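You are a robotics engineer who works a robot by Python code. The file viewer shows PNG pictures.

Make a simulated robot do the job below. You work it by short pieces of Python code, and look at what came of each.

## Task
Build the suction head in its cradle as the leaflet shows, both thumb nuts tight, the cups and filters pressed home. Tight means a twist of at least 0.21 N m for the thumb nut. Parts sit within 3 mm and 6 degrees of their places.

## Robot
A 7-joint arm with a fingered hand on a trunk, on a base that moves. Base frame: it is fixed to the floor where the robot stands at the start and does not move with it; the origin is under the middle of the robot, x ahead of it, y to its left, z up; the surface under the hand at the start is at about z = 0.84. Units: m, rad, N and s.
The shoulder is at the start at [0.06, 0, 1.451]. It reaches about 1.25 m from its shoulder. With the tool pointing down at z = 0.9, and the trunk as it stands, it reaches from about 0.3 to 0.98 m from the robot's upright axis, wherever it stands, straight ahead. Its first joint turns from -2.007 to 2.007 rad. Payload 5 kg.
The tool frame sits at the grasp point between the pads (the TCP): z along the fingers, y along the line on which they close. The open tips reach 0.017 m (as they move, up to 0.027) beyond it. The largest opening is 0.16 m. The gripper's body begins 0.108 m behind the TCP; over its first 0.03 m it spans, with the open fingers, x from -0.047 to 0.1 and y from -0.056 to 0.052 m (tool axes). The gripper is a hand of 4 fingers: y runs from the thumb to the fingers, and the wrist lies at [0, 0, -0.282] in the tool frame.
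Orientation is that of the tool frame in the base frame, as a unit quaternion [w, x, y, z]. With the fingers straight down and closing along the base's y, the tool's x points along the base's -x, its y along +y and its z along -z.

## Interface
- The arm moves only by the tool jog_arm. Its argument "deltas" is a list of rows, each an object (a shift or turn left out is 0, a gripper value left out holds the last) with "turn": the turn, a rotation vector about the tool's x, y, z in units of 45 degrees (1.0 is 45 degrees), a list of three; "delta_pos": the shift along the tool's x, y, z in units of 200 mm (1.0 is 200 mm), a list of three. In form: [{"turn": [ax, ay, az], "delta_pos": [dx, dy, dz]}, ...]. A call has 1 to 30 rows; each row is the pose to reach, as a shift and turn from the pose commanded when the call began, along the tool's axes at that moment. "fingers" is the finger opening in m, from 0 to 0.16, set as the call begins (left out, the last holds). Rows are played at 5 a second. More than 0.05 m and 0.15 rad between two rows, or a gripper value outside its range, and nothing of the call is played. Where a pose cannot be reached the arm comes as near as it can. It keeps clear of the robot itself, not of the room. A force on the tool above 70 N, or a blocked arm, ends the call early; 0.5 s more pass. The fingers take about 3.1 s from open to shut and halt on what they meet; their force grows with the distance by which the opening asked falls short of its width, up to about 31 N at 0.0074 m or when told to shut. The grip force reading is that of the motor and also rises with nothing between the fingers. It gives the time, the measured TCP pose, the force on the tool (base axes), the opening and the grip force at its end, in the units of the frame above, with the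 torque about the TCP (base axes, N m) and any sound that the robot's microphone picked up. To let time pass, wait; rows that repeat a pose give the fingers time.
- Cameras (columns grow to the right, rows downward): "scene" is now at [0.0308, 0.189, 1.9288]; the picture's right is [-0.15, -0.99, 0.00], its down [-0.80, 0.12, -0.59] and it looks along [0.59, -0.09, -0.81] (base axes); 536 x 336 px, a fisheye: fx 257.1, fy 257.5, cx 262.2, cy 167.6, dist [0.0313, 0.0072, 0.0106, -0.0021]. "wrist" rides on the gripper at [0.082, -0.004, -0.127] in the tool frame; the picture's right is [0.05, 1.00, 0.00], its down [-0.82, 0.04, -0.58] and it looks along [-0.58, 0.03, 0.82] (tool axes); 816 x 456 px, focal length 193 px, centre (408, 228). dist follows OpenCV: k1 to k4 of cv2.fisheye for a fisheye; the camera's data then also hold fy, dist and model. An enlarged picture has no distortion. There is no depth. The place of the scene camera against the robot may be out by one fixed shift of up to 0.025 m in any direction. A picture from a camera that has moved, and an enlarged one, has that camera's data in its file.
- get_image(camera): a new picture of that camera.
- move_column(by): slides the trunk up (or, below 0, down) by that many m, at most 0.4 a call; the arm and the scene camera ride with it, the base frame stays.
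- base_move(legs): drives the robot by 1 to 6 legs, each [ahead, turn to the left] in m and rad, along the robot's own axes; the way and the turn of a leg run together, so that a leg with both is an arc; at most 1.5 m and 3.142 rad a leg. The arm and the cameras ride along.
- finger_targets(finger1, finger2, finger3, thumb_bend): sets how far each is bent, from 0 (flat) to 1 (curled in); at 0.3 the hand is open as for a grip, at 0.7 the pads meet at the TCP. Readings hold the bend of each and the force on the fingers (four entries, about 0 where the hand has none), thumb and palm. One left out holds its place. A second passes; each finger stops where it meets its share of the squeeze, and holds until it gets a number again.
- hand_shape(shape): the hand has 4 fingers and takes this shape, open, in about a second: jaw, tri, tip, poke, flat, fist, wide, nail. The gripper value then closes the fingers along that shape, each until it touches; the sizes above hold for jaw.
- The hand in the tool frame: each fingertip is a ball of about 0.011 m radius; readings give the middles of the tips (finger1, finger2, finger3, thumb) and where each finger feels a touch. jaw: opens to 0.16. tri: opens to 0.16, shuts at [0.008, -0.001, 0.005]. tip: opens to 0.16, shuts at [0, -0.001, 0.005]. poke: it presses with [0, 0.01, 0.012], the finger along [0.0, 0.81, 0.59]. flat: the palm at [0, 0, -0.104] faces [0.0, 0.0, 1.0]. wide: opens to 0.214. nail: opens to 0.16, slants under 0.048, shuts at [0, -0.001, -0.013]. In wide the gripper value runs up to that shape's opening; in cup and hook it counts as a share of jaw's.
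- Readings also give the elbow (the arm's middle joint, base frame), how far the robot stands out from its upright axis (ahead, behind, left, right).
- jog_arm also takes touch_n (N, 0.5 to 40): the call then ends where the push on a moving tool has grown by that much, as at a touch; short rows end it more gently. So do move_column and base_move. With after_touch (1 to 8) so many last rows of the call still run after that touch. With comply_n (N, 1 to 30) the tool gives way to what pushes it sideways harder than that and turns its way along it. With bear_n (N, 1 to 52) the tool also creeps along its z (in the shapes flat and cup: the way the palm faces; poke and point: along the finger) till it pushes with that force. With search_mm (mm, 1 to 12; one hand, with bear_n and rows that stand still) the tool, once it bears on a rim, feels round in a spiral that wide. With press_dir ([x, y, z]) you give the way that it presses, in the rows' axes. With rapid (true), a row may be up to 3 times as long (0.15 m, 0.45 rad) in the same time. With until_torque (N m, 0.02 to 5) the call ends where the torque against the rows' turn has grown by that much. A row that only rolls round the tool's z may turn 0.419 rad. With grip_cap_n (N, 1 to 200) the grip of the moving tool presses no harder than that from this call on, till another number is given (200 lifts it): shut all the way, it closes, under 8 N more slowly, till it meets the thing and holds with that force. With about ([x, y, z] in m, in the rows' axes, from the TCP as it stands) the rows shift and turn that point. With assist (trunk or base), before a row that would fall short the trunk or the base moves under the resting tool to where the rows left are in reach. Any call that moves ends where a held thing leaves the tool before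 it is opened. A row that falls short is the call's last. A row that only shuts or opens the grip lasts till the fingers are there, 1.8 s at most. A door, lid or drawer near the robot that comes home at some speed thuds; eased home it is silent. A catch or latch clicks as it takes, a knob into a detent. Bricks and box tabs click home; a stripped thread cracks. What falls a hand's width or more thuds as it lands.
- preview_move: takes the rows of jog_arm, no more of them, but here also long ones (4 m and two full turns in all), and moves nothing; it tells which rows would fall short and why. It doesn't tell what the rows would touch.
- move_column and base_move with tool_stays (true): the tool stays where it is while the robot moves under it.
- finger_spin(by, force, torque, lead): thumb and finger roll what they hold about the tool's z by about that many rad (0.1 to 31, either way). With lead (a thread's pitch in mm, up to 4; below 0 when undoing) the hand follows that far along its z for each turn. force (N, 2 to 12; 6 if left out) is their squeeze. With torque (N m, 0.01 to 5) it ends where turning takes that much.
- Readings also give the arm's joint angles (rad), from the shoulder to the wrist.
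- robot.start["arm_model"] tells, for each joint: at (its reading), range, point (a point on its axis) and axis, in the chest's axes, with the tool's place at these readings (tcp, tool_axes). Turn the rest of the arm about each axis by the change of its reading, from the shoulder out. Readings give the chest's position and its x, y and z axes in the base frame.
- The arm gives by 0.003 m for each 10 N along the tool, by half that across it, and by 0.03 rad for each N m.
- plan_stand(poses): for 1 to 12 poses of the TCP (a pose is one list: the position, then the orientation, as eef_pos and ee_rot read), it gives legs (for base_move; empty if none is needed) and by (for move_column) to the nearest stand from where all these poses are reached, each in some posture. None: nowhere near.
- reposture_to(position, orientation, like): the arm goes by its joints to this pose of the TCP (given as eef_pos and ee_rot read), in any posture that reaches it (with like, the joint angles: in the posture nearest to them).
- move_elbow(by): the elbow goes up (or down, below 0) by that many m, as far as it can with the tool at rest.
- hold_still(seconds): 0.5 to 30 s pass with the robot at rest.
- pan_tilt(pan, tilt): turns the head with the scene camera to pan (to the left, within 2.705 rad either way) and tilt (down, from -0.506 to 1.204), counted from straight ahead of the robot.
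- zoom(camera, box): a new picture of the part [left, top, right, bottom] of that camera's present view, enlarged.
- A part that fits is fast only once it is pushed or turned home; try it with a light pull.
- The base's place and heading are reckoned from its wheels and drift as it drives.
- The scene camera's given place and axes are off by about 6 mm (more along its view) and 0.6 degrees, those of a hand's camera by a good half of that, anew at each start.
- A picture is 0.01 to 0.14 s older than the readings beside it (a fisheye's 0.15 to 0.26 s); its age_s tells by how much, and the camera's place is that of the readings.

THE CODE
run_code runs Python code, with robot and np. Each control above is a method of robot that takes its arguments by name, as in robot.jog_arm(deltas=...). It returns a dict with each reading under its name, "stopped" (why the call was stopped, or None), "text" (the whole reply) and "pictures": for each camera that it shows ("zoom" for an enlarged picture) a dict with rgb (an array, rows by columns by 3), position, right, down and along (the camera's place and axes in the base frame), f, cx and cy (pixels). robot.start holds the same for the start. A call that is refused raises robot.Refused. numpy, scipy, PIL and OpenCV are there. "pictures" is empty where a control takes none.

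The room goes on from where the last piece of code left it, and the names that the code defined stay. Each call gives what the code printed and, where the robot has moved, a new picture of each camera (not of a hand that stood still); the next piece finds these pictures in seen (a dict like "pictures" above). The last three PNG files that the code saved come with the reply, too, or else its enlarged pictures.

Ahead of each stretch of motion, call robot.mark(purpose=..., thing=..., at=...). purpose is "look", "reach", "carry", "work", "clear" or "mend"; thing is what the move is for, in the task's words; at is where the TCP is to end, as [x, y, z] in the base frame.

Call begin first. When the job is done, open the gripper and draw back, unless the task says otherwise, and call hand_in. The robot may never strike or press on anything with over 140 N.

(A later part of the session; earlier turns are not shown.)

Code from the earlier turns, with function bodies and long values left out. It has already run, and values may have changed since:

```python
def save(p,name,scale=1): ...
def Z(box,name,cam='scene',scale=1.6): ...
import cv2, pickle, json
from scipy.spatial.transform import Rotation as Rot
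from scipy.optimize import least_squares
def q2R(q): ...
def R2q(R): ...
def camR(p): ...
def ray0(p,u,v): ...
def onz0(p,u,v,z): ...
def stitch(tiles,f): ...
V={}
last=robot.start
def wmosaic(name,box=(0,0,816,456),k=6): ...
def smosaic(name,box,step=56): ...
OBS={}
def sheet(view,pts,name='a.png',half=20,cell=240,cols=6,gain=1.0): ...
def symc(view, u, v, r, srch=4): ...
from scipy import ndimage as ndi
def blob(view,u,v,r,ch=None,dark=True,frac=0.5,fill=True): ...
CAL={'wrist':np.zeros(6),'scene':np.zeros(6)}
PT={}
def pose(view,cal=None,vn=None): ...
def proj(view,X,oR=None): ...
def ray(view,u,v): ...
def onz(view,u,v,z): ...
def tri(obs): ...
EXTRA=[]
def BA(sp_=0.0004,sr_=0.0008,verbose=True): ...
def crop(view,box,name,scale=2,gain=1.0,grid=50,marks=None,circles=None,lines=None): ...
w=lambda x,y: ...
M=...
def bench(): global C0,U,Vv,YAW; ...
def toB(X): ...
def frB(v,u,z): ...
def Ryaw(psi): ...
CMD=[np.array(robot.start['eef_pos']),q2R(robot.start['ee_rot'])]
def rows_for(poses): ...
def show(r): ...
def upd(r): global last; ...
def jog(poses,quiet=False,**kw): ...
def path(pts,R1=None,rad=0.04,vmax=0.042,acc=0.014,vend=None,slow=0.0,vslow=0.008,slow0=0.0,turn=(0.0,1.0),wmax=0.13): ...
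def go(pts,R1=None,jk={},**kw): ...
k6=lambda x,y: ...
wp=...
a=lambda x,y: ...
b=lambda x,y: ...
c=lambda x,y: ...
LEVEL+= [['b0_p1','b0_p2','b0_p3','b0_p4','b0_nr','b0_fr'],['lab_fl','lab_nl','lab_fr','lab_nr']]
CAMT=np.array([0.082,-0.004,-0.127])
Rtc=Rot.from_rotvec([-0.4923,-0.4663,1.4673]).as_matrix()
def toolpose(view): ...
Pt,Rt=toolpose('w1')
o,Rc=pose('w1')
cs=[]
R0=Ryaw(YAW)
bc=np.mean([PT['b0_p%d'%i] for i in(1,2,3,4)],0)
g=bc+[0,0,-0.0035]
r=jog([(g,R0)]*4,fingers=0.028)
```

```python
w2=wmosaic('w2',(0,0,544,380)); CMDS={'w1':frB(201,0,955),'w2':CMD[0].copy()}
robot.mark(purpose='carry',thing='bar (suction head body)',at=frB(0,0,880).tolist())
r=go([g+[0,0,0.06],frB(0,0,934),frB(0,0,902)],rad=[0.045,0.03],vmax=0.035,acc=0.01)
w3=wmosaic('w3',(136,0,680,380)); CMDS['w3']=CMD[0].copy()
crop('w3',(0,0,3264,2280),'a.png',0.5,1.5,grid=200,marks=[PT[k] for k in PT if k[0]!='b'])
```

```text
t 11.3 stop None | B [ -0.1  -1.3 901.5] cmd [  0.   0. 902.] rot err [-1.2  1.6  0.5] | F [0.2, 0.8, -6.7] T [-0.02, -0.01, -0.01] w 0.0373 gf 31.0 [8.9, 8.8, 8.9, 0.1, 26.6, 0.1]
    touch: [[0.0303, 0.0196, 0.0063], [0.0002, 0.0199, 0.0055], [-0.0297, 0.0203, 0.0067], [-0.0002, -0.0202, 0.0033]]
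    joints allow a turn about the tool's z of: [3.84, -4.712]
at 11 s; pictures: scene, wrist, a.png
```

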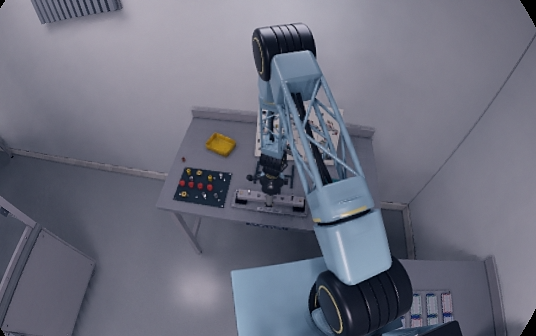

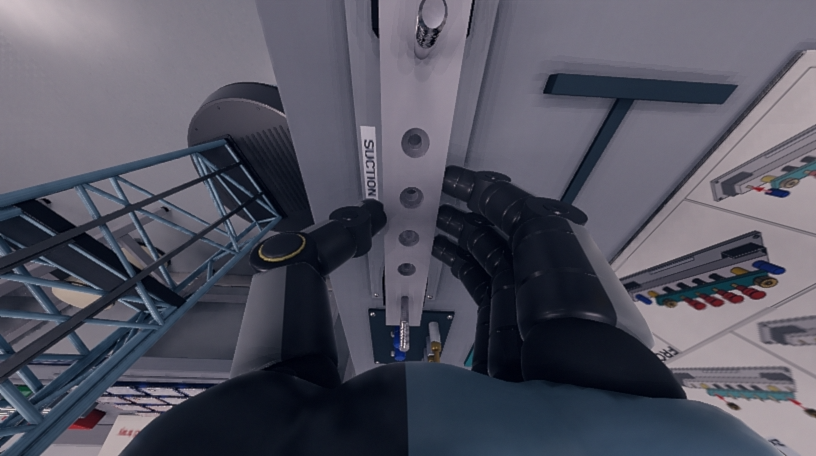

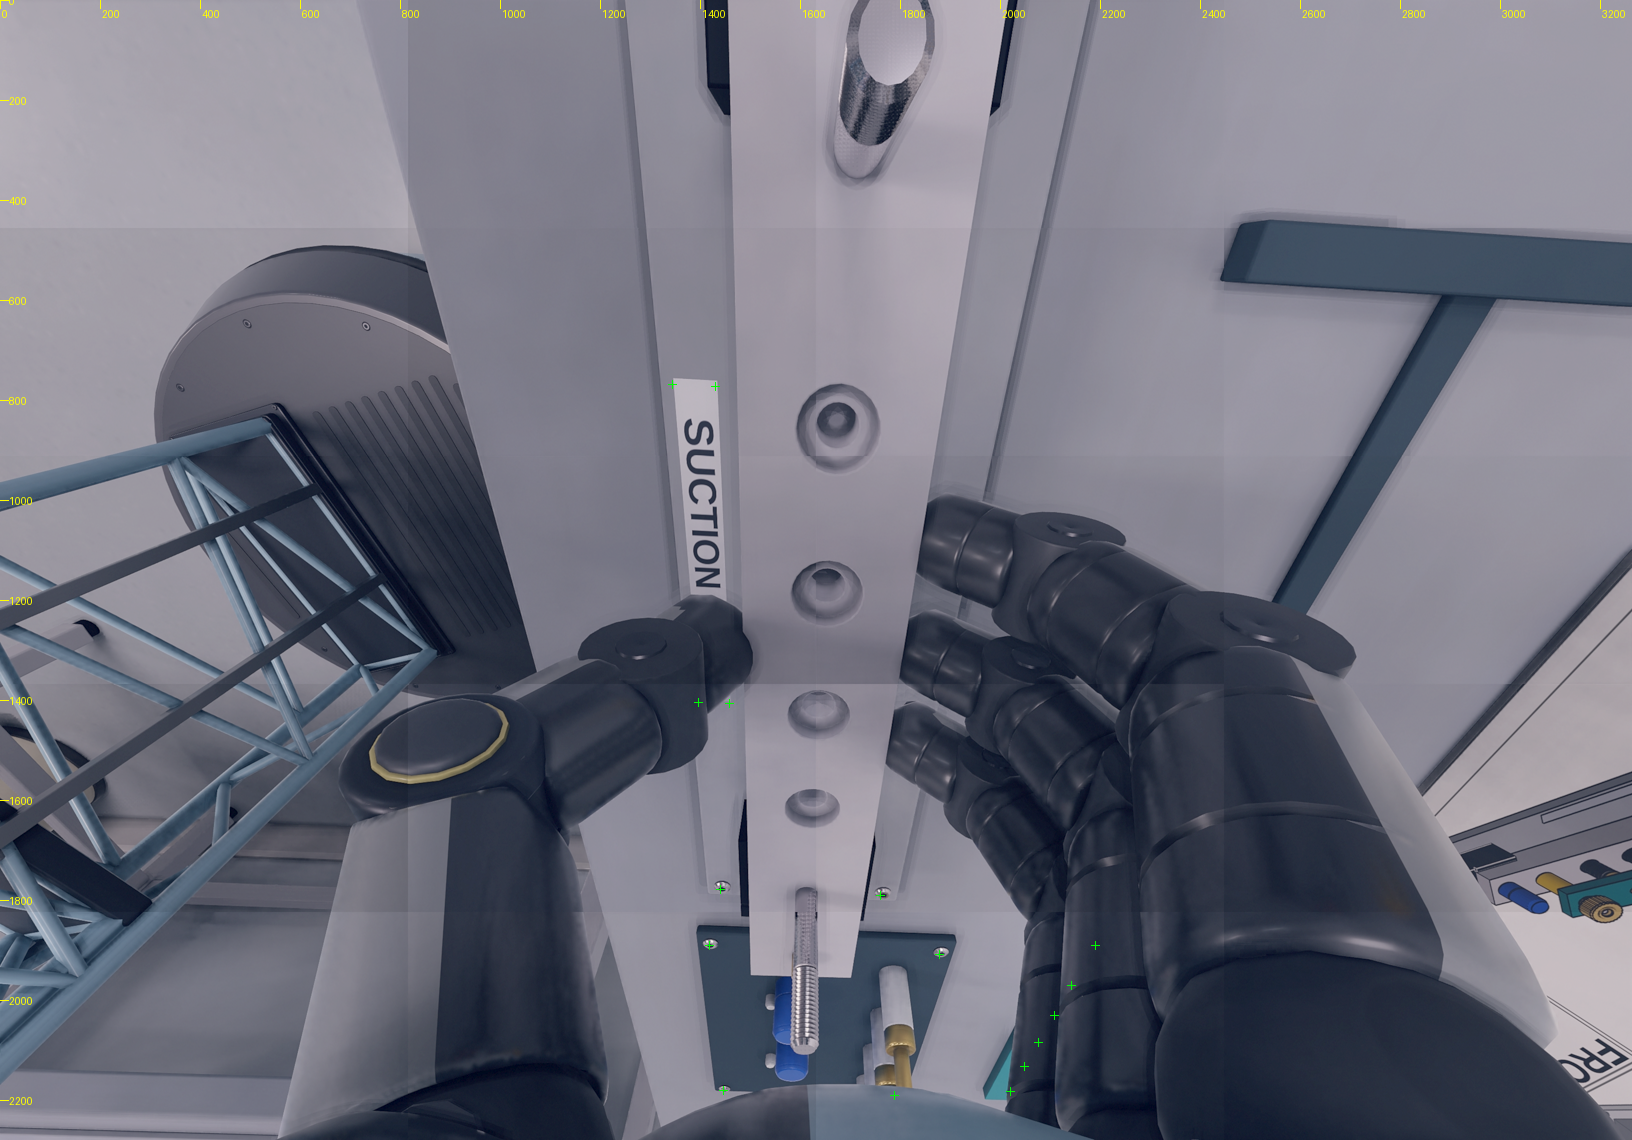

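```python
def edgepts(view,P3,N3,srch=8,pol=0,ch=None,blur=1.0):
    # P3: model points, N3: outward 3D offsets; returns found image points, normals, strength
    p=V[view] if isinstance(view,str) else view
    uv=proj(view,P3); n=proj(view,P3+N3*1e-4)-uv; n/=np.linalg.norm(n,axis=1)[:,None]+1e-12
    return edge2d(p,uv,n,srch,pol,ch,blur)
def edge2d(p,uv,n,srch=8,pol=0,ch=None,blur=1.0):
    t=np.arange(-srch-2,srch+2.01,0.25); tan=np.c_[-n[:,1],n[:,0]]; prof=0
    for o in(-1.5,0,1.5):
        S=uv[:,None,:]+t[None,:,None]*n[:,None,:]+o*tan[:,None,:]-0.5
        prof=prof+cv2.remap(p['rgb'],S[...,0].astype(np.float32),S[...,1].astype(np.float32),cv2.INTER_LINEAR,borderMode=cv2.BORDER_REPLICATE).astype(float)/3
    g=ndi.gaussian_filter1d(prof,blur*4,axis=1,order=1)*4
    if ch is not None: g=g@np.array(ch,float); g=np.abs(g) if pol==0 else g*pol
    else: g=np.linalg.norm(g,axis=2) if pol==0 else g.mean(2)*pol
    g[:,:8]=0; g[:,-8:]=0; i=g.argmax(1)
    return uv+t[i][:,None]*n,n,g[np.arange(len(i)),i]
def fitcirc(view,X,r,srch=(12,4),pol=0,ch=None,arc=(0,360),fixr=False,n=72):
    # horizontal circle at X's height; arc in degrees in bench axes (0=away,90=left)
    X=np.array(X,float); a=np.radians(np.linspace(arc[0],arc[1],n,endpoint=False)); N=np.outer(np.cos(a),Vv)+np.outer(np.sin(a),U)
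    for s in srch:
        e,_,g=edgepts(view,X+r*N,N,s,pol,ch); ok=g>0.3*np.median(g)
        Q=np.array([onz(view,u,v,X[2]) for u,v in e[ok]])[:,:2]
        f=lambda x:(np.linalg.norm(Q-x[:2],axis=1)-(r if fixr else x[2]))*1000
        sol=least_squares(f,[X[0],X[1],r],loss='cauchy',f_scale=0.1,x_scale=1e-3); X[:2]=sol.x[:2]; r=r if fixr else sol.x[2]
    return X,r,float(np.mean(np.abs(sol.fun)<0.2))
def corner(view,u,v,w=8):
    g=cv2.cvtColor(V[view]['rgb'],cv2.COLOR_RGB2GRAY).astype(np.float32); c=np.array([[[u-0.5,v-0.5]]],np.float32)
    cv2.cornerSubPix(g,c,(w,w),(1,1),(3,40,0.01)); return tuple(c[0,0]+0.5)
wp={'lab_nl':corner('w3',1347,757),'lab_fl':corner('w3',1434,761),'C_nr':(1445,1776),'C_fr':(1767,1790),'R_nl':(1420,1891),'R_fl':(1882,1908)}
sheet('w3',wp,'a.png',half=24)
w2p={k:tuple(proj('w2',PT[k])) for k in ['lab_nl','lab_fl','lab_nr','lab_fr','C_fr','P1','P2','P3','P4','R_fl']}
sheet('w2',w2p,'b.png',half=30)
for vw,dz,v0 in(('w1',0,201),('w2',0,201),('w3',27.0,0)):
    for u in(54,18,-18,-54):
        X,r_,q=fitcirc(vw,frB(v0,u,877.2+dz),0.0085,srch=(20,5,3),pol=1); print(vw,toB(X),round(r_*1000,2),q)
for k in('w1','w2','w3'): print(k,toB(toolpose(k)[0]),toB(V[k]['P']),toB(CMDS[k]))
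```

```text
w1 [201.1  53.9 877.2] 8.37 0.9861111111111112
w1 [201.1  18.  877.2] 8.36 1.0
w1 [201.  -18.  877.2] 8.37 1.0
w1 [201.  -54.  877.2] 8.37 1.0
w2 [201.8  55.9 877.2] 8.38 1.0
w2 [201.8  20.  877.2] 8.36 1.0
w2 [201.8 -16.1 877.2] 8.36 0.9444444444444444
w2 [201.8 -52.1 877.2] 8.36 0.9861111111111112
w3 [  0.7  56.1 904.2] 8.52 0.9859154929577465
w3 [  0.6  19.5 904.2] 8.53 1.0
w3 [  0.6 -17.3 904.2] 8.57 0.9722222222222222
w3 [  0.6 -54.4 904.2] 8.62 0.9722222222222222
w1 [199.   -0.9 954. ] [200.5   0.3 954.3] [201.   0. 955.]
w2 [201.4  -0.  872.9] [200.3  -0.5 873.6] [201.    0.2 873.7]
w3 [  0.1   0.5 902.6] [ -0.1  -1.3 901.5] [  0.   0. 902.]
at 11 s; pictures: a.png, b.png
```

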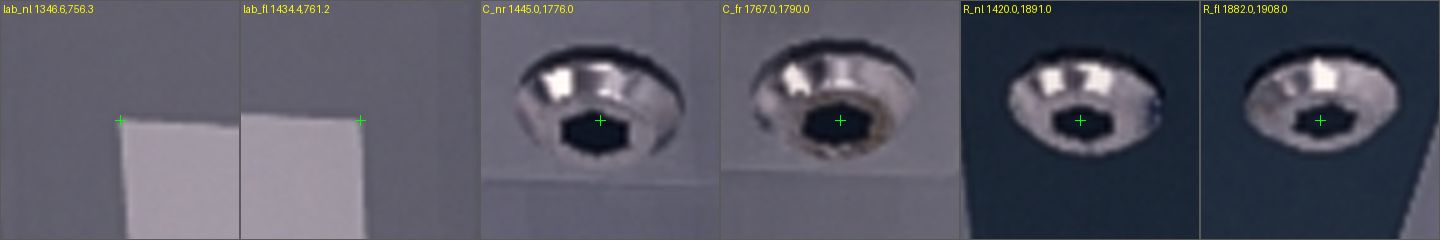

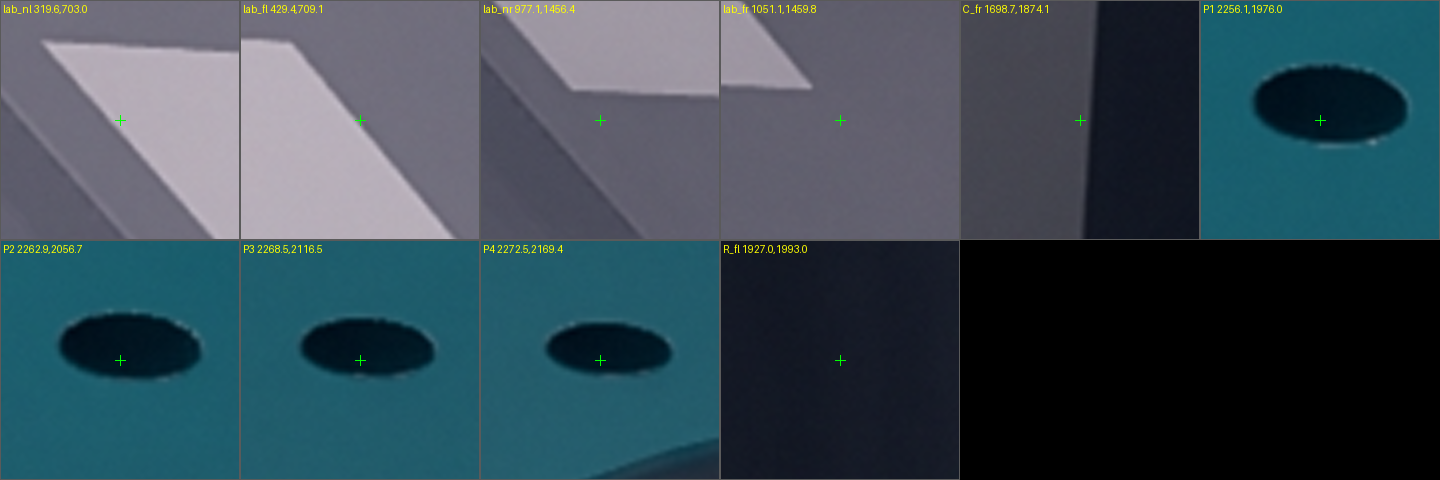

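```python
for k in('C_nr','C_fr','R_nl','R_fl'): wp[k]=blob('w3',wp[k][0]-0.5,wp[k][1]+1,12,frac=0.3)
for k,v in wp.items(): OBS['w3',k]=v
def adj(d,k,x,y,half=30,cell=240): return (d[k][0]+(x%cell-cell/2)*2*half/cell,d[k][1]+(y%cell-cell/2)*2*half/cell)
OBS['w2','lab_nl']=adj(w2p,'lab_nl',40,40); OBS['w2','lab_fl']=adj(w2p,'lab_fl',293,42); OBS['w2','lab_nr']=adj(w2p,'lab_nr',573,90); OBS['w2','lab_fr']=adj(w2p,'lab_fr',815,89)
for k in('P1','P2','P3','P4'): OBS['w2',k]=blob('w2',w2p[k][0]+2,w2p[k][1]-4,26,ch=(-1,1,0))
for i,u in enumerate((54,18,-18,-54)):
    X,r_,q=fitcirc('w1',frB(201,u,877.2),0.0085,srch=(20,5,3),pol=1); OBS['w1','b0_p%d'%(i+1)]=tuple(proj('w1',X))
pk={vw:[proj(vw,fitcirc(vw,frB(v0,u,877.2+dz),0.0085,srch=(20,5,3),pol=1)[0]) for u in(54,18,-18,-54)] for vw,dz,v0 in(('w2',0,201),('w3',27.0,0))}
BA(sp_=0.0008,sr_=0.002); bench(); print(C0,np.degrees(YAW))
def truetool(view):
    o,R=pose(view); c=CAL['wrist']; Rn=R@Rot.from_rotvec(c[3:]).as_matrix().T; o=o-Rn@c[:3]; Rt=Rn@Rtc.T; return o-Rt@CAMT,Rt
for k in('w1','w2','w3'): P,R=truetool(k); print(k,toB(P),toB(CMDS[k]),Rot.from_matrix(R@R0.T).as_rotvec()*1000)
def pnp_row(view,uv,us):
    # bar with pockets at us (mm): centre, yaw, pitch
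    def mk(x): 
        d=Rot.from_rotvec(Vv*x[4]+np.array([0,0,x[3]])).apply(U); return x[:3]+np.outer(us,d)/1000
    s=least_squares(lambda x:(proj(view,mk(x))-np.array(uv)).ravel(),np.r_[onz(view,*np.mean(uv,0),0.89),0,0],x_scale=1e-3); return toB(s.x[:3]),s.x[3:]*1000,np.abs(s.fun).max()
for vw in pk: print(vw,pnp_row(vw,pk[vw],[54,18,-18,-54]))
print([toB(PT[k]) for k in('b0_p1','b0_p4','C_fl','lab_nl')])
```

```text
cost 11.904348321160317
wrist [ 0.1702  1.7881  0.7402  5.1104 -7.0124 -0.577 ] sd [1.0329 1.8482 2.4763 1.2465 2.2777 2.8684]
scene [-5.2835  6.5023 15.9363 -5.029   5.5254 -5.9506] sd [3.0806 2.8218 3.1107 2.4657 2.9782 3.2812]
s0 vn [ 0.0113  0.0132 -0.043  -0.4201  0.3701  0.0873] rms 0.15 worst P3 0.3
w0 vn [ 0.0468  0.0545  0.6939 -0.1808  0.083  -1.0468] rms 0.22 worst lab_fl 0.5
w1 vn [ 0.6983  0.9822 -0.0616  1.0372  0.4313  1.0031] rms 0.17 worst b0_nr 0.3
w2 vn [-0.616  -0.5853 -0.1025 -0.7186 -0.2877  0.1423] rms 0.19 worst lab_fl 0.3
w3 vn [-0.1236 -0.3642 -0.4663  0.4787  0.3107 -0.5678] rms 0.13 worst lab_fl 0.2
[0.5901 0.0604 0.    ] -17.22324855229431
w1 [198.4  -0.2 953.9] [200.   -0.5 955. ] [0.7627 4.0833 0.597 ]
w2 [200.1  -1.3 872.9] [200.   -0.3 873.7] [0.582  0.7224 0.7561]
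w3 [ -1.   -0.7 902.1] [ -1.   -0.9 902. ] [1.4658 2.5955 0.3867]
w2 (array([201.1,  -0. , 877.2]), array([-0.3823, -2.6489]), np.float64(0.09816895703716))
w3 (array([  0.1,   0.7, 906. ]), array([-1.452 , -8.6485]), np.float64(0.044351484271601294))
[array([201.1,  54. , 877.6]), array([201. , -53.9, 877.6]), array([ 40. , 170. , 853.7]), array([-43.9,  55.1, 851.8])]
at 11 s; pictures: none, as the robot has not moved
```

```python
P=CMD[0]-Vv*0.0001-U*0.0006
ps=[(P-[0,0,d],R0) for d in np.r_[0.003,0.007,0.011,0.015,0.018,0.020,0.022,0.0235,0.025,0.026]]
r=jog(ps,touch_n=7)
```

```text
t 13.7 stop stopped in row 9: the force on the tool changed by as much as was asked; the commanded pose now lies on the row's line, as far along as the tool got | B [ -0.2  -2.3 881.3] cmd [ -0.2  -2.3 881.3] rot err [0.  0.  0.5] | F [-0.6, 0.5, -3.9] T [0.01, -0.05, -0.03] w 0.0373 gf 30.2 [9.4, 9.1, 9.2, 0.0, 28.8, 0.0]
    touch: [[0.0299, 0.0205, 0.0056], [0.0004, 0.0205, 0.0067], [-0.0306, 0.0204, 0.0057], [-0.0007, -0.0202, 0.0024]]
    joints allow a turn about the tool's z of: [3.84, -4.712]
    stopped in row 9: the force on the tool changed by as much as was asked; the commanded pose now lies on the row's line, as far along as the tool got
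at 14 s; pictures: scene, wrist
```

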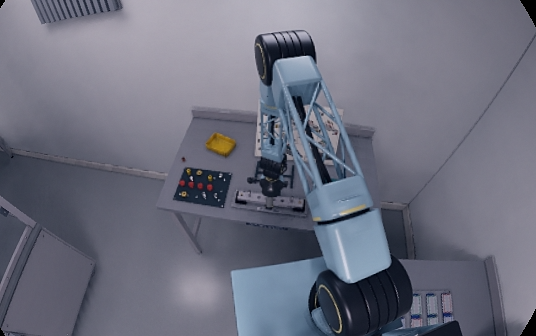

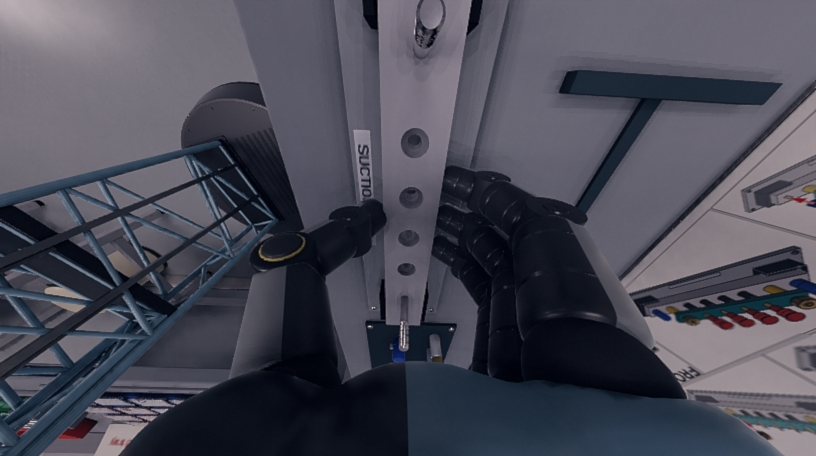

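```python
CMD[0]=np.r_[P[:2],0.8813]
def jog(poses,quiet=False,**kw):
    start=CMD[0].copy()
    r=robot.jog_arm(deltas=rows_for(poses),**kw); upd(r)
    m=np.array(r['eef_pos'])
    if 'comply_n' in kw or 'search_mm' in kw: CMD[0]=m; CMD[1]=q2R(r['ee_rot']) if 'comply_n' in kw else poses[-1][1]
    elif 'bear_n' in kw: CMD[0]=np.r_[poses[-1][0][:2],m[2]]; CMD[1]=poses[-1][1]
    elif r['stopped']:
        pts=[start]+[p for p,_ in poses]; best=None
        for i in range(len(pts)-1):
            d=pts[i+1]-pts[i]; t=np.clip((m-pts[i])@d/(d@d+1e-12),0,1); q=pts[i]+t*d
            if best is None or np.linalg.norm(q-m)<best[0]: best=(np.linalg.norm(q-m),q,poses[i][1])
        CMD[0],CMD[1]=best[1],best[2]
    else: CMD[0],CMD[1]=np.array(poses[-1][0]),poses[-1][1]
    if not quiet: show(r)
    return r
robot.mark(purpose='clear',thing='bar (suction head body)',at=CMD[0].tolist())
r=robot.hand_shape(shape='tip'); upd(r); show(r); print(r['fingertips'],r['bend'])
w4=wmosaic('w4',(272,0,544,380)); CMDS['w4']=CMD[0].copy()
crop('w4',(0,0,1632,2280),'a.png',0.55,1.3,grid=200,marks=[PT[k] for k in PT if k[0]!='b'])
Z([228,170,312,225],'b.png',scale=2)
# finger joints in the tool frame, from the hover picture
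Pt,Rt=truetool('w1')
def tool_pt(view,u,v,x):
    Pt,Rt=truetool(view); o,d=ray(view,u,v); o=Rt.T@(o-Pt); d=Rt.T@d; return np.round(1000*(o+d*(x-o[0])/d[0]),1)
print('f2 dip',tool_pt('w1',2190,1331,0.012),'th ip',tool_pt('w1',1147,1285,0.014),'th mp',tool_pt('w1',752,1505,0.017))
print('w3 f1 dip',tool_pt('w3',2136,1060,0.042),'f1 pip',tool_pt('w3',2525,1250,0.043),'th',tool_pt('w3',1280,1295,0.014),tool_pt('w3',878,1470,0.017))
```

```text
t 14.6 stop None | B [ -0.   -2.1 881.3] cmd [ -1.1  -1.5 881.3] rot err [-1.2  1.6  0.5] | F [0.3, -0.4, 0.1] T [0.01, 0.0, -0.02] w 0.16 gf 0.0 [0.0, 0.1, 0.0, 0.1, 0.1, 0.0]
[[0.0303, 0.1206, -0.0112], [-0.0005, 0.0882, 0.0082], [-0.0302, 0.1132, -0.0069], [0.0002, -0.0878, 0.0058]] [0.04, 0.31, 0.12, 0.3]
f2 dip [ 12.   61.7 -18.3] th ip [ 14.  -53.  -21.4] th mp [ 17.  -69.1 -60.7]
w3 f1 dip [ 42.   47.1 -16.6] f1 pip [ 43.   60.9 -55.2] th [ 14.  -38.6 -22.2] [ 17.  -61.9 -56.1]
at 15 s; pictures: scene, wrist, a.png, b.png
```

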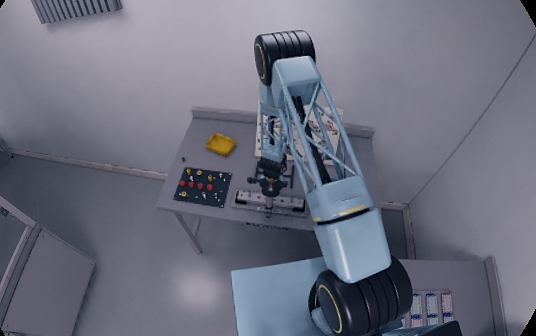

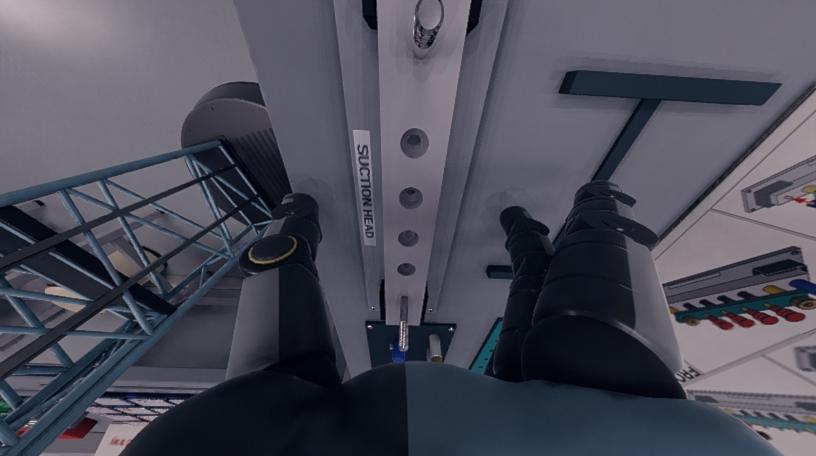

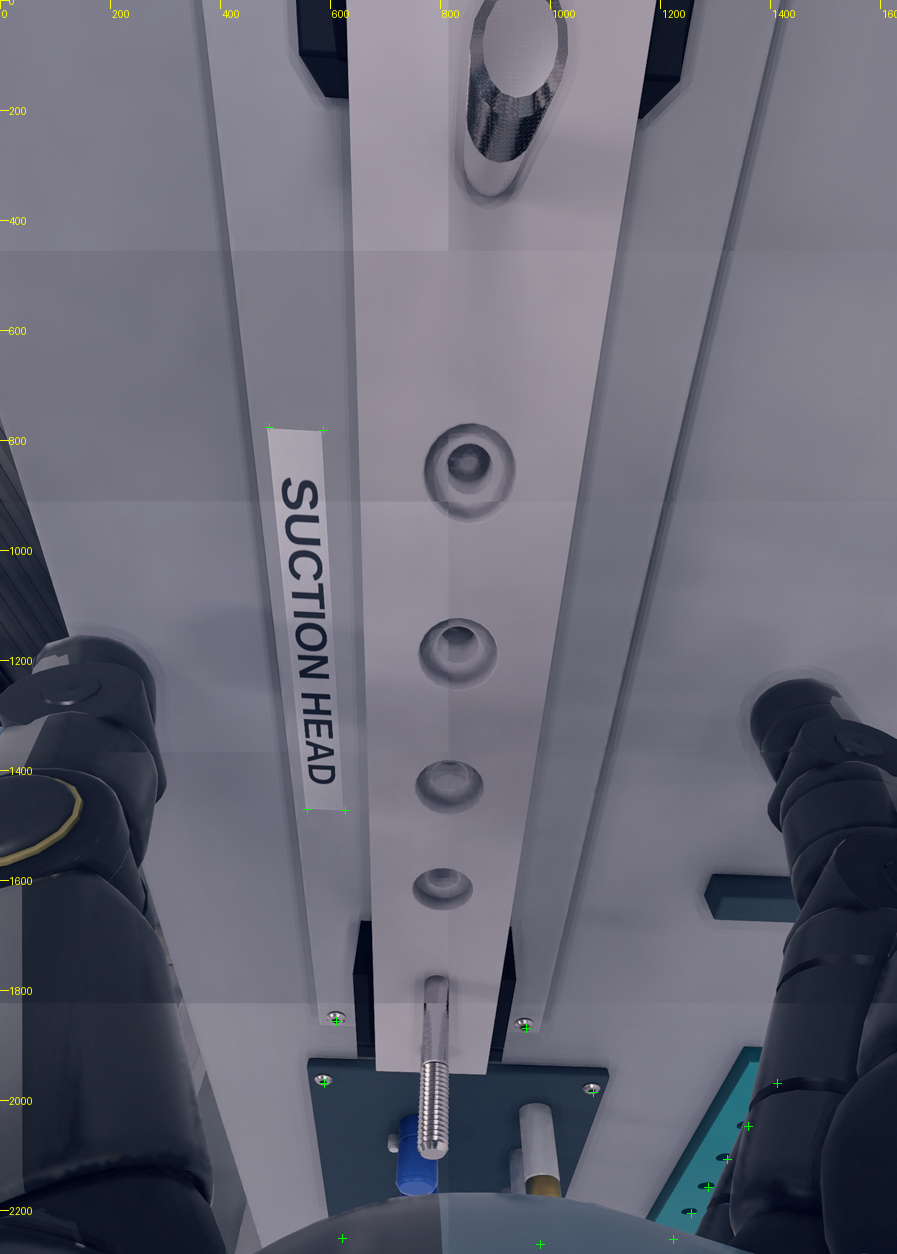

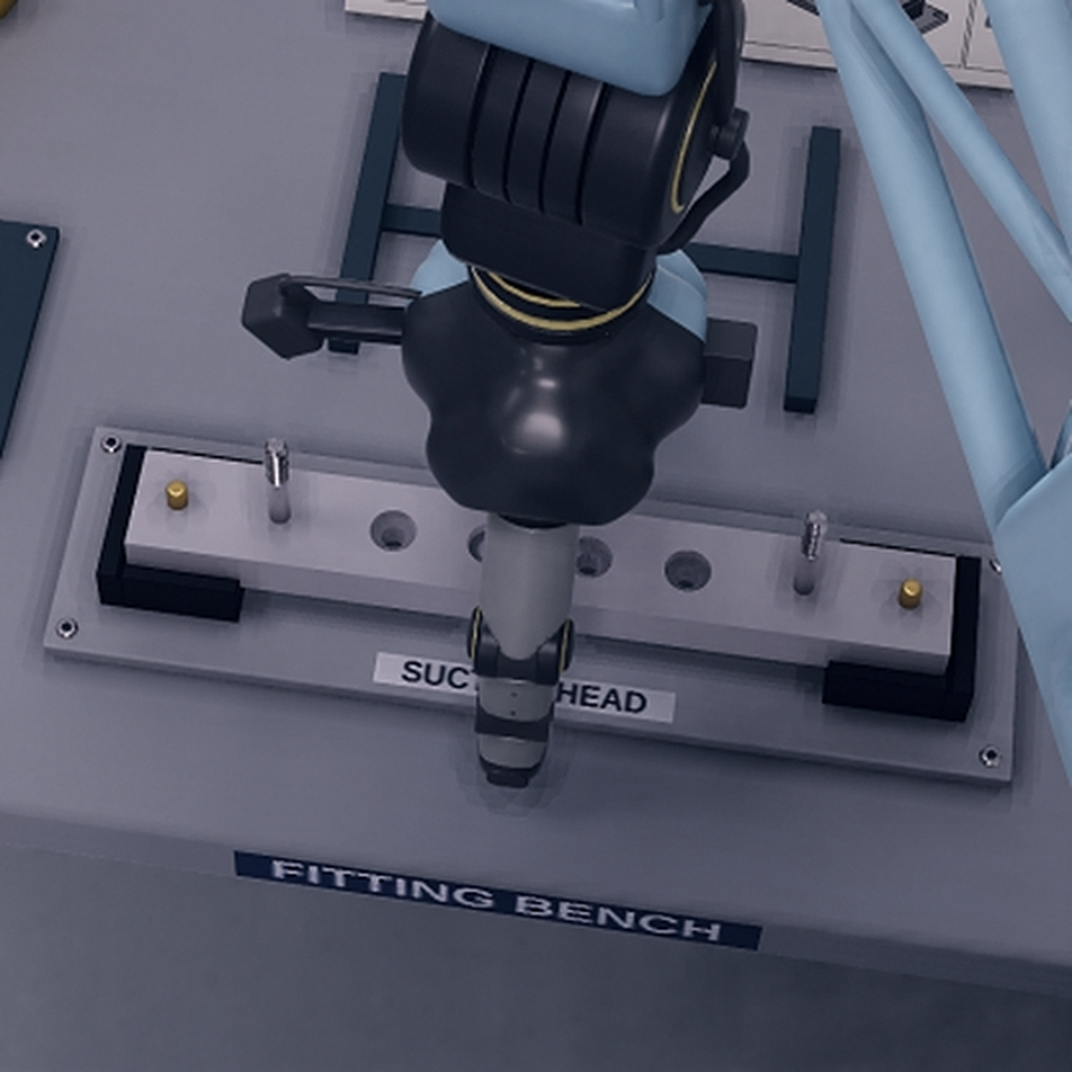

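```python
def auto_marks(view,keys,show_=None):
    out={}
    for k in keys:
        u,v=proj(view,PT[k])
        try:
            if k.startswith('lab'): out[k]=corner(view,*corner(view,u,v,14),6)
            elif k[0] in 'CRL':
                # darkest spot near the prediction, then centroid of the hex socket
                g=cv2.GaussianBlur(V[view]['rgb'].mean(2).astype(np.float32)[int(v)-30:int(v)+31,int(u)-30:int(u)+31],(0,0),2)
                ring=cv2.GaussianBlur(g,(0,0),7); yy,xx=np.mgrid[-30:31,-30:31]
                sc=(ring-g)*np.exp(-(xx**2+yy**2)/(2*10**2)); j,i=np.unravel_index(sc.argmax(),sc.shape)
                out[k]=blob(view,int(u)-30+i+.5,int(v)-30+j+.5,14,frac=0.3)
        except Exception as e: print(k,'fail',e)
    if show_: sheet(view,out,show_,half=24,cell=160,cols=9,gain=1.3)
    return out
wp=auto_marks('w4',['lab_nl','lab_fl','lab_nr','lab_fr','C_nr','C_fr','R_nl','R_fl'],'a.png')
for k,v in wp.items(): OBS['w4',k]=v
for i,u in enumerate((54,18,-18,-54)):
    X,r_,q=fitcirc('w4',frB(0,u,884.5),0.0084,srch=(20,5,3),pol=1); OBS['w4','p%d'%(i+1)]=tuple(proj('w4',X)); PT['p%d'%(i+1)]=X
LEVEL.append(['p1','p2','p3','p4'])
EXTRA.append(lambda c,vn,P:np.array([(np.linalg.norm(P['p%d'%i]-P['p%d'%(i+1)])-np.linalg.norm(P['b0_p1']-P['b0_p4'])/3)/0.00003 for i in(1,2,3)]))
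BA(sp_=0.0008,sr_=0.002); bench(); print(C0,np.degrees(YAW)); R0=Ryaw(YAW)
for i in range(4): print(toB(PT['p%d'%(i+1)]))
P_,R_=truetool('w4'); print(toB(P_),toB(CMD[0]),Rot.from_matrix(R_@R0.T).as_rotvec()*1000)
for dz in(3,4,5,6):
    print(dz,[ (toB(X),round(r_*1000,2),q) for X,r_,q in [fitcirc('w4',PT[k]-[0,0,dz/1000],0.0045,srch=(6,3),pol=0,arc=(-30,210)) for k in('p1','p2')]])
for k,(s,ww) in M.items():
    X=tri({'s0':s,'w0':ww})[0] if ww else onz('s0',*s,PT['spA'][2]); PT[k]=X; print(k,toB(X))
a=lambda x,y:(60+x/3.4,370+y/3.4); b=lambda x,y:(2100+x/2,1150+y/2)
X=tri({'s0':a(1152,799),'w0':b(617,144)})[0]; print('peg',toB(X)); zp=X[2]
PEG=[onz('s0',*a(*q),zp) for q in[(1152,799),(833,756),(628,727),(424,699),(219,671),(1213,584),(1283,335),(1051,304)]]+[onz('s0',1010+467/3.4,430+896/3.4,zp),onz('s0',1010+873/3.4,430+951/3.4,zp)]
print([toB(x)[:2].tolist() for x in PEG])
print('tray',toB(tri({'s0':a(1253,972),'w0':(2*1211,2*549)})[0]),toB(PT['L_nr']))
for k,r_ in(('spA',.008),('sc1',.009),('cup1',.013),('n2',.013)):
    X,rr,q=fitcirc('w0',PT[k],r_,srch=(6,3)); print(k,toB(X),rr,q)
crop('w4',(700,700,1000,1700),'b.png',1.3,1.3,circles=[(PT['p%d'%i]-[0,0,dz],r_) for i in(1,2,3,4) for dz,r_ in((0.005,0.00835),(0.005,0.0044))])
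```

```text
cost 13.200713046001736
wrist [ 0.1195  1.6319  0.777   4.963  -6.5281 -0.6585] sd [0.9432 1.8354 2.4658 1.1631 2.1015 2.6566]
scene [-5.1734  6.9066 15.756  -4.9376  5.3711 -6.2244] sd [2.8819 2.7783 3.0711 2.4577 2.8858 3.1269]
s0 vn [ 0.0102  0.0131 -0.0433 -0.4226  0.3653  0.1034] rms 0.15 worst P3 0.3
w0 vn [ 0.0458  0.0505  0.5959 -0.5683  0.1688 -1.0527] rms 0.23 worst lab_fl 0.6
w1 vn [ 0.5697  0.9979 -0.159   1.2552  0.5536  1.0122] rms 0.18 worst lab_fl 0.4
w2 vn [-0.724  -0.5813 -0.2145 -0.477  -0.176   0.1284] rms 0.18 worst lab_fl 0.3
w3 vn [-0.2896 -0.4148 -0.5955  0.7864  0.5562 -0.5767] rms 0.13 worst lab_fl 0.2
w4 vn [ 0.3606  0.0376  0.3995 -0.9687 -0.8537  0.0544] rms 0.17 worst lab_nl 0.3
[0.59   0.0605 0.    ] -17.203939104756685
[  0.6  54.5 885.2]
[  0.6  18.5 885.2]
[  0.6 -17.5 885.2]
[  0.5 -53.5 885.2]
[ -0.   -0.9 881. ] [ -0.9  -1.5 881.3] [1.8335 2.1609 1.7087]
3 [(array([  0.5,  55. , 882.2]), np.float64(4.16), 0.9), (array([  0.5,  19.4, 882.2]), np.float64(4.38), 1.0)]
4 [(array([  0.6,  54.9, 881.2]), np.float64(4.19), 0.8852459016393442), (array([  0.5,  18.9, 881.2]), np.float64(4.41), 1.0)]
5 [(array([  0.6,  54.7, 880.2]), np.float64(4.2), 0.8524590163934426), (array([  0.6,  18.4, 880.2]), np.float64(4.45), 1.0)]
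6 [(array([  0.6,  54.5, 879.2]), np.float64(4.23), 0.8524590163934426), (array([  0.6,  17.9, 879.2]), np.float64(4.48), 1.0)]
spA [ -9.5 257.8 871. ]
spB [-13.7 315.7 870.9]
spC [ 65.1 403.5 870.8]
spD [106.4 261.9 871. ]
sc1 [ 81.  309.6 876.5]
sc2 [100.7 430.  876.4]
n1 [-27.3 414.5 865. ]
n2 [105.4 374.5 865.2]
cup1 [ 25.8 296.  877.4]
cup2 [ 25.9 344.2 877.4]
cup3 [ 25.9 392.2 877.3]
cup4 [ 25.8 439.8 877.4]
st1 [  55.3 -248.   919.3]
st2 [  55.4 -295.9  919. ]
st3 [  56.3 -344.1  917.7]
st4 [  55.  -392.8  919.4]
f1 [  -3.1 -264.6  879.7]
f2 [  -1.5 -313.1  880.1]
peg [-25.9 240.1 855.3]
[[-25.5, 240.3], [-25.7, 308.0], [-25.5, 352.0], [-25.5, 396.0], [-25.5, 440.4], [26.7, 240.2], [90.4, 240.2], [90.6, 292.2], [-14.6, -279.8], [-14.5, -359.9]]
tray [-57.2 212.2 845.6] [-50.  220.  851.3]
spA [ -9.3 258.  871. ] 0.0077771962544111615 0.4722222222222222
sc1 [ 81.  309.6 876.5] 0.009204695258953139 0.6111111111111112
cup1 [ 26.  296.1 877.4] 0.01308868075040322 0.9027777777777778
n2 [104.9 373.3 865.2] 0.01409406704573786 0.4027777777777778
at 15 s; pictures: a.png, b.png
```

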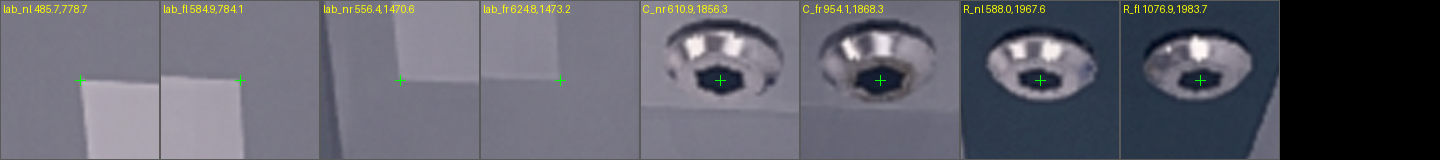

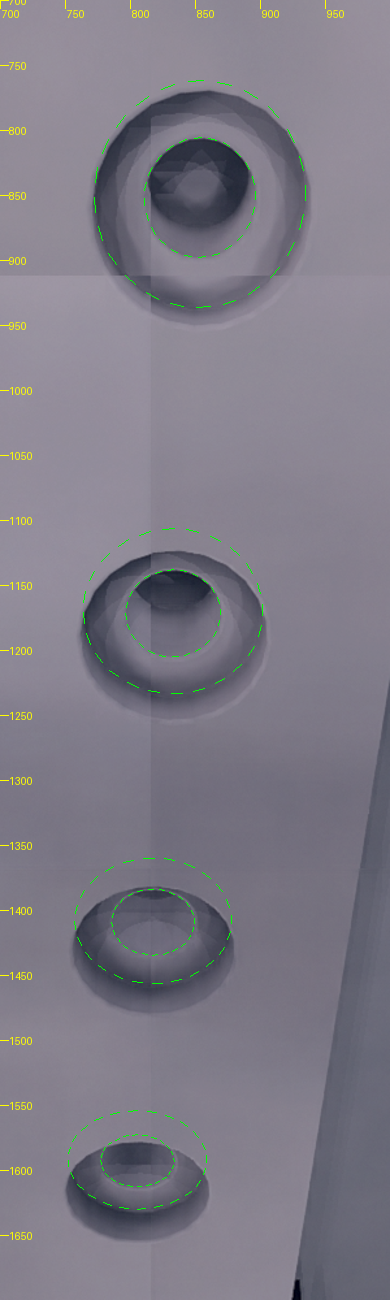

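```python
ZT=0.8493
RAD=dict(sp=.008,sc=.0092,n=.0135,cup=.0132,st=.009,f=.0105)
def kind(k): return k.rstrip('ABCD1234')
OB={k:(PT[k].copy(),RAD[kind(k)]) for k in M}
for i,x in enumerate(PEG): OB['peg%d'%i]=(x,0.004)
for s,n in((1,'L'),(-1,'R')):
    OB['stud'+n]=(frB(0.6,0.5+96*s,934.5),0.004); OB['nip'+n]=(frB(0.6,0.5+134*s,895),0.004)
OB['rusty']=(onz('s0',151.5,325,0.867),0.008)
def hand_spheres(w):
    S=[]
    def cap(a,b,ra,rb,n=7):
        for t in np.linspace(0,1,n): S.append(np.r_[np.array(a)*(1-t)+np.array(b)*t,ra*(1-t)+rb*t])
    for ww in (w,w-0.01):
        y=ww/2+0.0105; cap([0,y,.006],[0,y+.019,-.017],.011,.0145); cap([0,y+.019,-.017],[0,y+.033,-.055],.0145,.018)
        y=-(ww/2+0.012); cap([0,y,.004],[0,y-.011,-.022],.0125,.017); cap([0,y-.011,-.022],[0,y-.033,-.056],.017,.02)
    for x in(.03,-.03): cap([x,.123,-.012],[x,.075,-.07],.011,.016)
    return np.array(S)
def clearance(P,R,w,skip=(),S=None):
    S=hand_spheres(w) if S is None else S; C=P+S[:,:3]@R.T; best=(1,None)
    for k,(X,r) in OB.items():
        if k in skip: continue
        dh=np.maximum(np.linalg.norm(C[:,:2]-X[:2],axis=1)-r,0); dz=np.maximum(C[:,2]-X[2],0)
        d=(np.hypot(dh,dz)-S[:,3]).min()
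        if d<best[0]: best=(d,k)
    B=np.c_[(C-C0)@Vv,(C-C0)@U,C[:,2]]
    for k,(v0,v1,u0,u1,z) in BOX.items():
        if k in skip: continue
        d=(np.linalg.norm(np.c_[np.maximum(0,np.maximum(v0-B[:,0],B[:,0]-v1)),np.maximum(0,np.maximum(u0-B[:,1],B[:,1]-u1)),np.maximum(0,B[:,2]-z)],axis=1)-S[:,3]).min()
        if d<best[0]: best=(d,k)
    return round(best[0]*1000,1),best[1]
BOX={'bar':(-.02,.02,-.15,.15,.8852),'nest':(-.028,.028,-.16,.16,.8755),'ybox':(.20,.36,.25,.42,.88)}
print('ybox',[toB(onz('s0',*q,0.875))[:2] for q in[(308,228),(375,155),(513,208),(448,293)]],toB(OB['rusty'][0]))
def scan(k,ztcp,w,skip=()):
    print(k,[(a,)+clearance(np.r_[PT[k][:2],ztcp],Ryaw(YAW+np.radians(a)),w,skip=(k,)+tuple(skip)) for a in range(-90,91,15)])
scan('spA',0.871,0.03);scan('spD',0.871,0.03,['spA']);scan('spB',0.871,0.03,['spA','spD']);scan('spC',0.871,0.03,['spA','spD','spB'])
```

```text
ybox [array([288.7, 392.2]), array([375.8, 359.5]), array([335.5, 233.3]), array([240.1, 265.2])] [179.5 487.8 867. ]
spA [(-90, np.float64(-10.5), 'bar'), (-75, np.float64(-11.0), 'bar'), (-60, np.float64(-4.9), 'bar'), (-45, np.float64(6.1), 'peg5'), (-30, np.float64(3.6), 'peg5'), (-15, np.float64(1.9), 'spD'), (0, np.float64(6.2), 'peg0'), (15, np.float64(1.3), 'spD'), (30, np.float64(-6.7), 'cup1'), (45, np.float64(-10.3), 'cup1'), (60, np.float64(-8.6), 'cup1'), (75, np.float64(-0.8), 'cup1'), (90, np.float64(-5.3), 'cup3')]
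spD [(-90, np.float64(4.4), 'peg7'), (-75, np.float64(-0.5), 'sc1'), (-60, np.float64(-2.4), 'sc1'), (-45, np.float64(0.7), 'sc1'), (-30, np.float64(6.1), 'peg7'), (-15, np.float64(-8.0), 'ybox'), (0, np.float64(-8.0), 'ybox'), (15, np.float64(-8.0), 'ybox'), (30, np.float64(-8.0), 'ybox'), (45, np.float64(-8.0), 'ybox'), (60, np.float64(-4.2), 'ybox'), (75, np.float64(0.7), 'peg6'), (90, np.float64(4.3), 'peg6')]
spB [(-90, np.float64(3.6), 'peg2'), (-75, np.float64(1.3), 'peg2'), (-60, np.float64(-1.8), 'cup1'), (-45, np.float64(-10.4), 'cup1'), (-30, np.float64(-12.8), 'cup1'), (-15, np.float64(-12.8), 'cup1'), (0, np.float64(-6.2), 'cup1'), (15, np.float64(-7.0), 'cup2'), (30, np.float64(-11.6), 'cup2'), (45, np.float64(-10.7), 'cup2'), (60, np.float64(-5.4), 'cup4'), (75, np.float64(2.1), 'cup4'), (90, np.float64(-5.4), 'cup4')]
spC [(-90, np.float64(-3.5), 'cup1'), (-75, np.float64(3.2), 'cup4'), (-60, np.float64(-3.4), 'cup4'), (-45, np.float64(-6.4), 'cup4'), (-30, np.float64(-4.8), 'cup4'), (-15, np.float64(-6.3), 'cup3'), (0, np.float64(-13.0), 'cup3'), (15, np.float64(-14.0), 'cup3'), (30, np.float64(-13.9), 'cup3'), (45, np.float64(-11.0), 'sc2'), (60, np.float64(-3.9), 'sc2'), (75, np.float64(5.4), 'sc2'), (90, np.float64(13.0), 'cup4')]
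at 15 s; pictures: none, as the robot has not moved
```

```python
BOX.pop('ybox')
cs=[onz('s0',*q,0.875) for q in[(308,228),(375,155),(513,208),(448,293)]]
for i in range(4):
    for j,t in enumerate(np.linspace(0,1,16)): OB['yb%d_%d'%(i,j)]=(cs[i]*(1-t)+cs[(i+1)%4]*t+[0,0,0.005],0.003)
def at(X,z): return np.r_[np.array(X)[:2],z]
def chk(ps,w,skip=()): return min((clearance(p,R,w,skip)+(i,) for i,(p,R) in enumerate(ps)),key=lambda t:t[0])
ps=path([at(CMD[0],0.972),at(PT['spA'],0.972),at(PT['spA'],0.902)],R0,rad=[0.07,0.06]); print(len(ps),chk(ps[4:],0.03))
robot.mark(purpose='reach',thing='spring 1',at=at(PT['spA'],0.871).tolist())
r=jog(ps,fingers=0.032); print(r['fingertips'])
w5=wmosaic('w5',(136,0,680,380)); CMDS['w5']=CMD[0].copy()
crop('w5',(0,0,3264,2280),'a.png',0.5,1.5,grid=200,marks=[PT[k] for k in PT if k[0]!='b']+PEG)
```

```text
12 (np.float64(17.0), 'spA', 7)
t 17.5 stop None | B [ -9.5 257.4 902. ] cmd [ -9.5 257.8 902. ] rot err [-1.2  1.6  2.1] | F [-0.4, -0.3, -0.7] T [-0.03, 0.01, 0.0] w 0.0352 gf 0.0 [0.0, 0.0, 0.0, 0.0, 0.1, 0.0]
    joints allow a turn about the tool's z of: [3.142, -4.712]
[[0.0294, 0.124, -0.0139], [0.0, 0.0249, 0.0061], [-0.0298, 0.125, -0.0146], [0.0002, -0.0309, 0.0038]]
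at 18 s; pictures: scene, wrist, a.png
```

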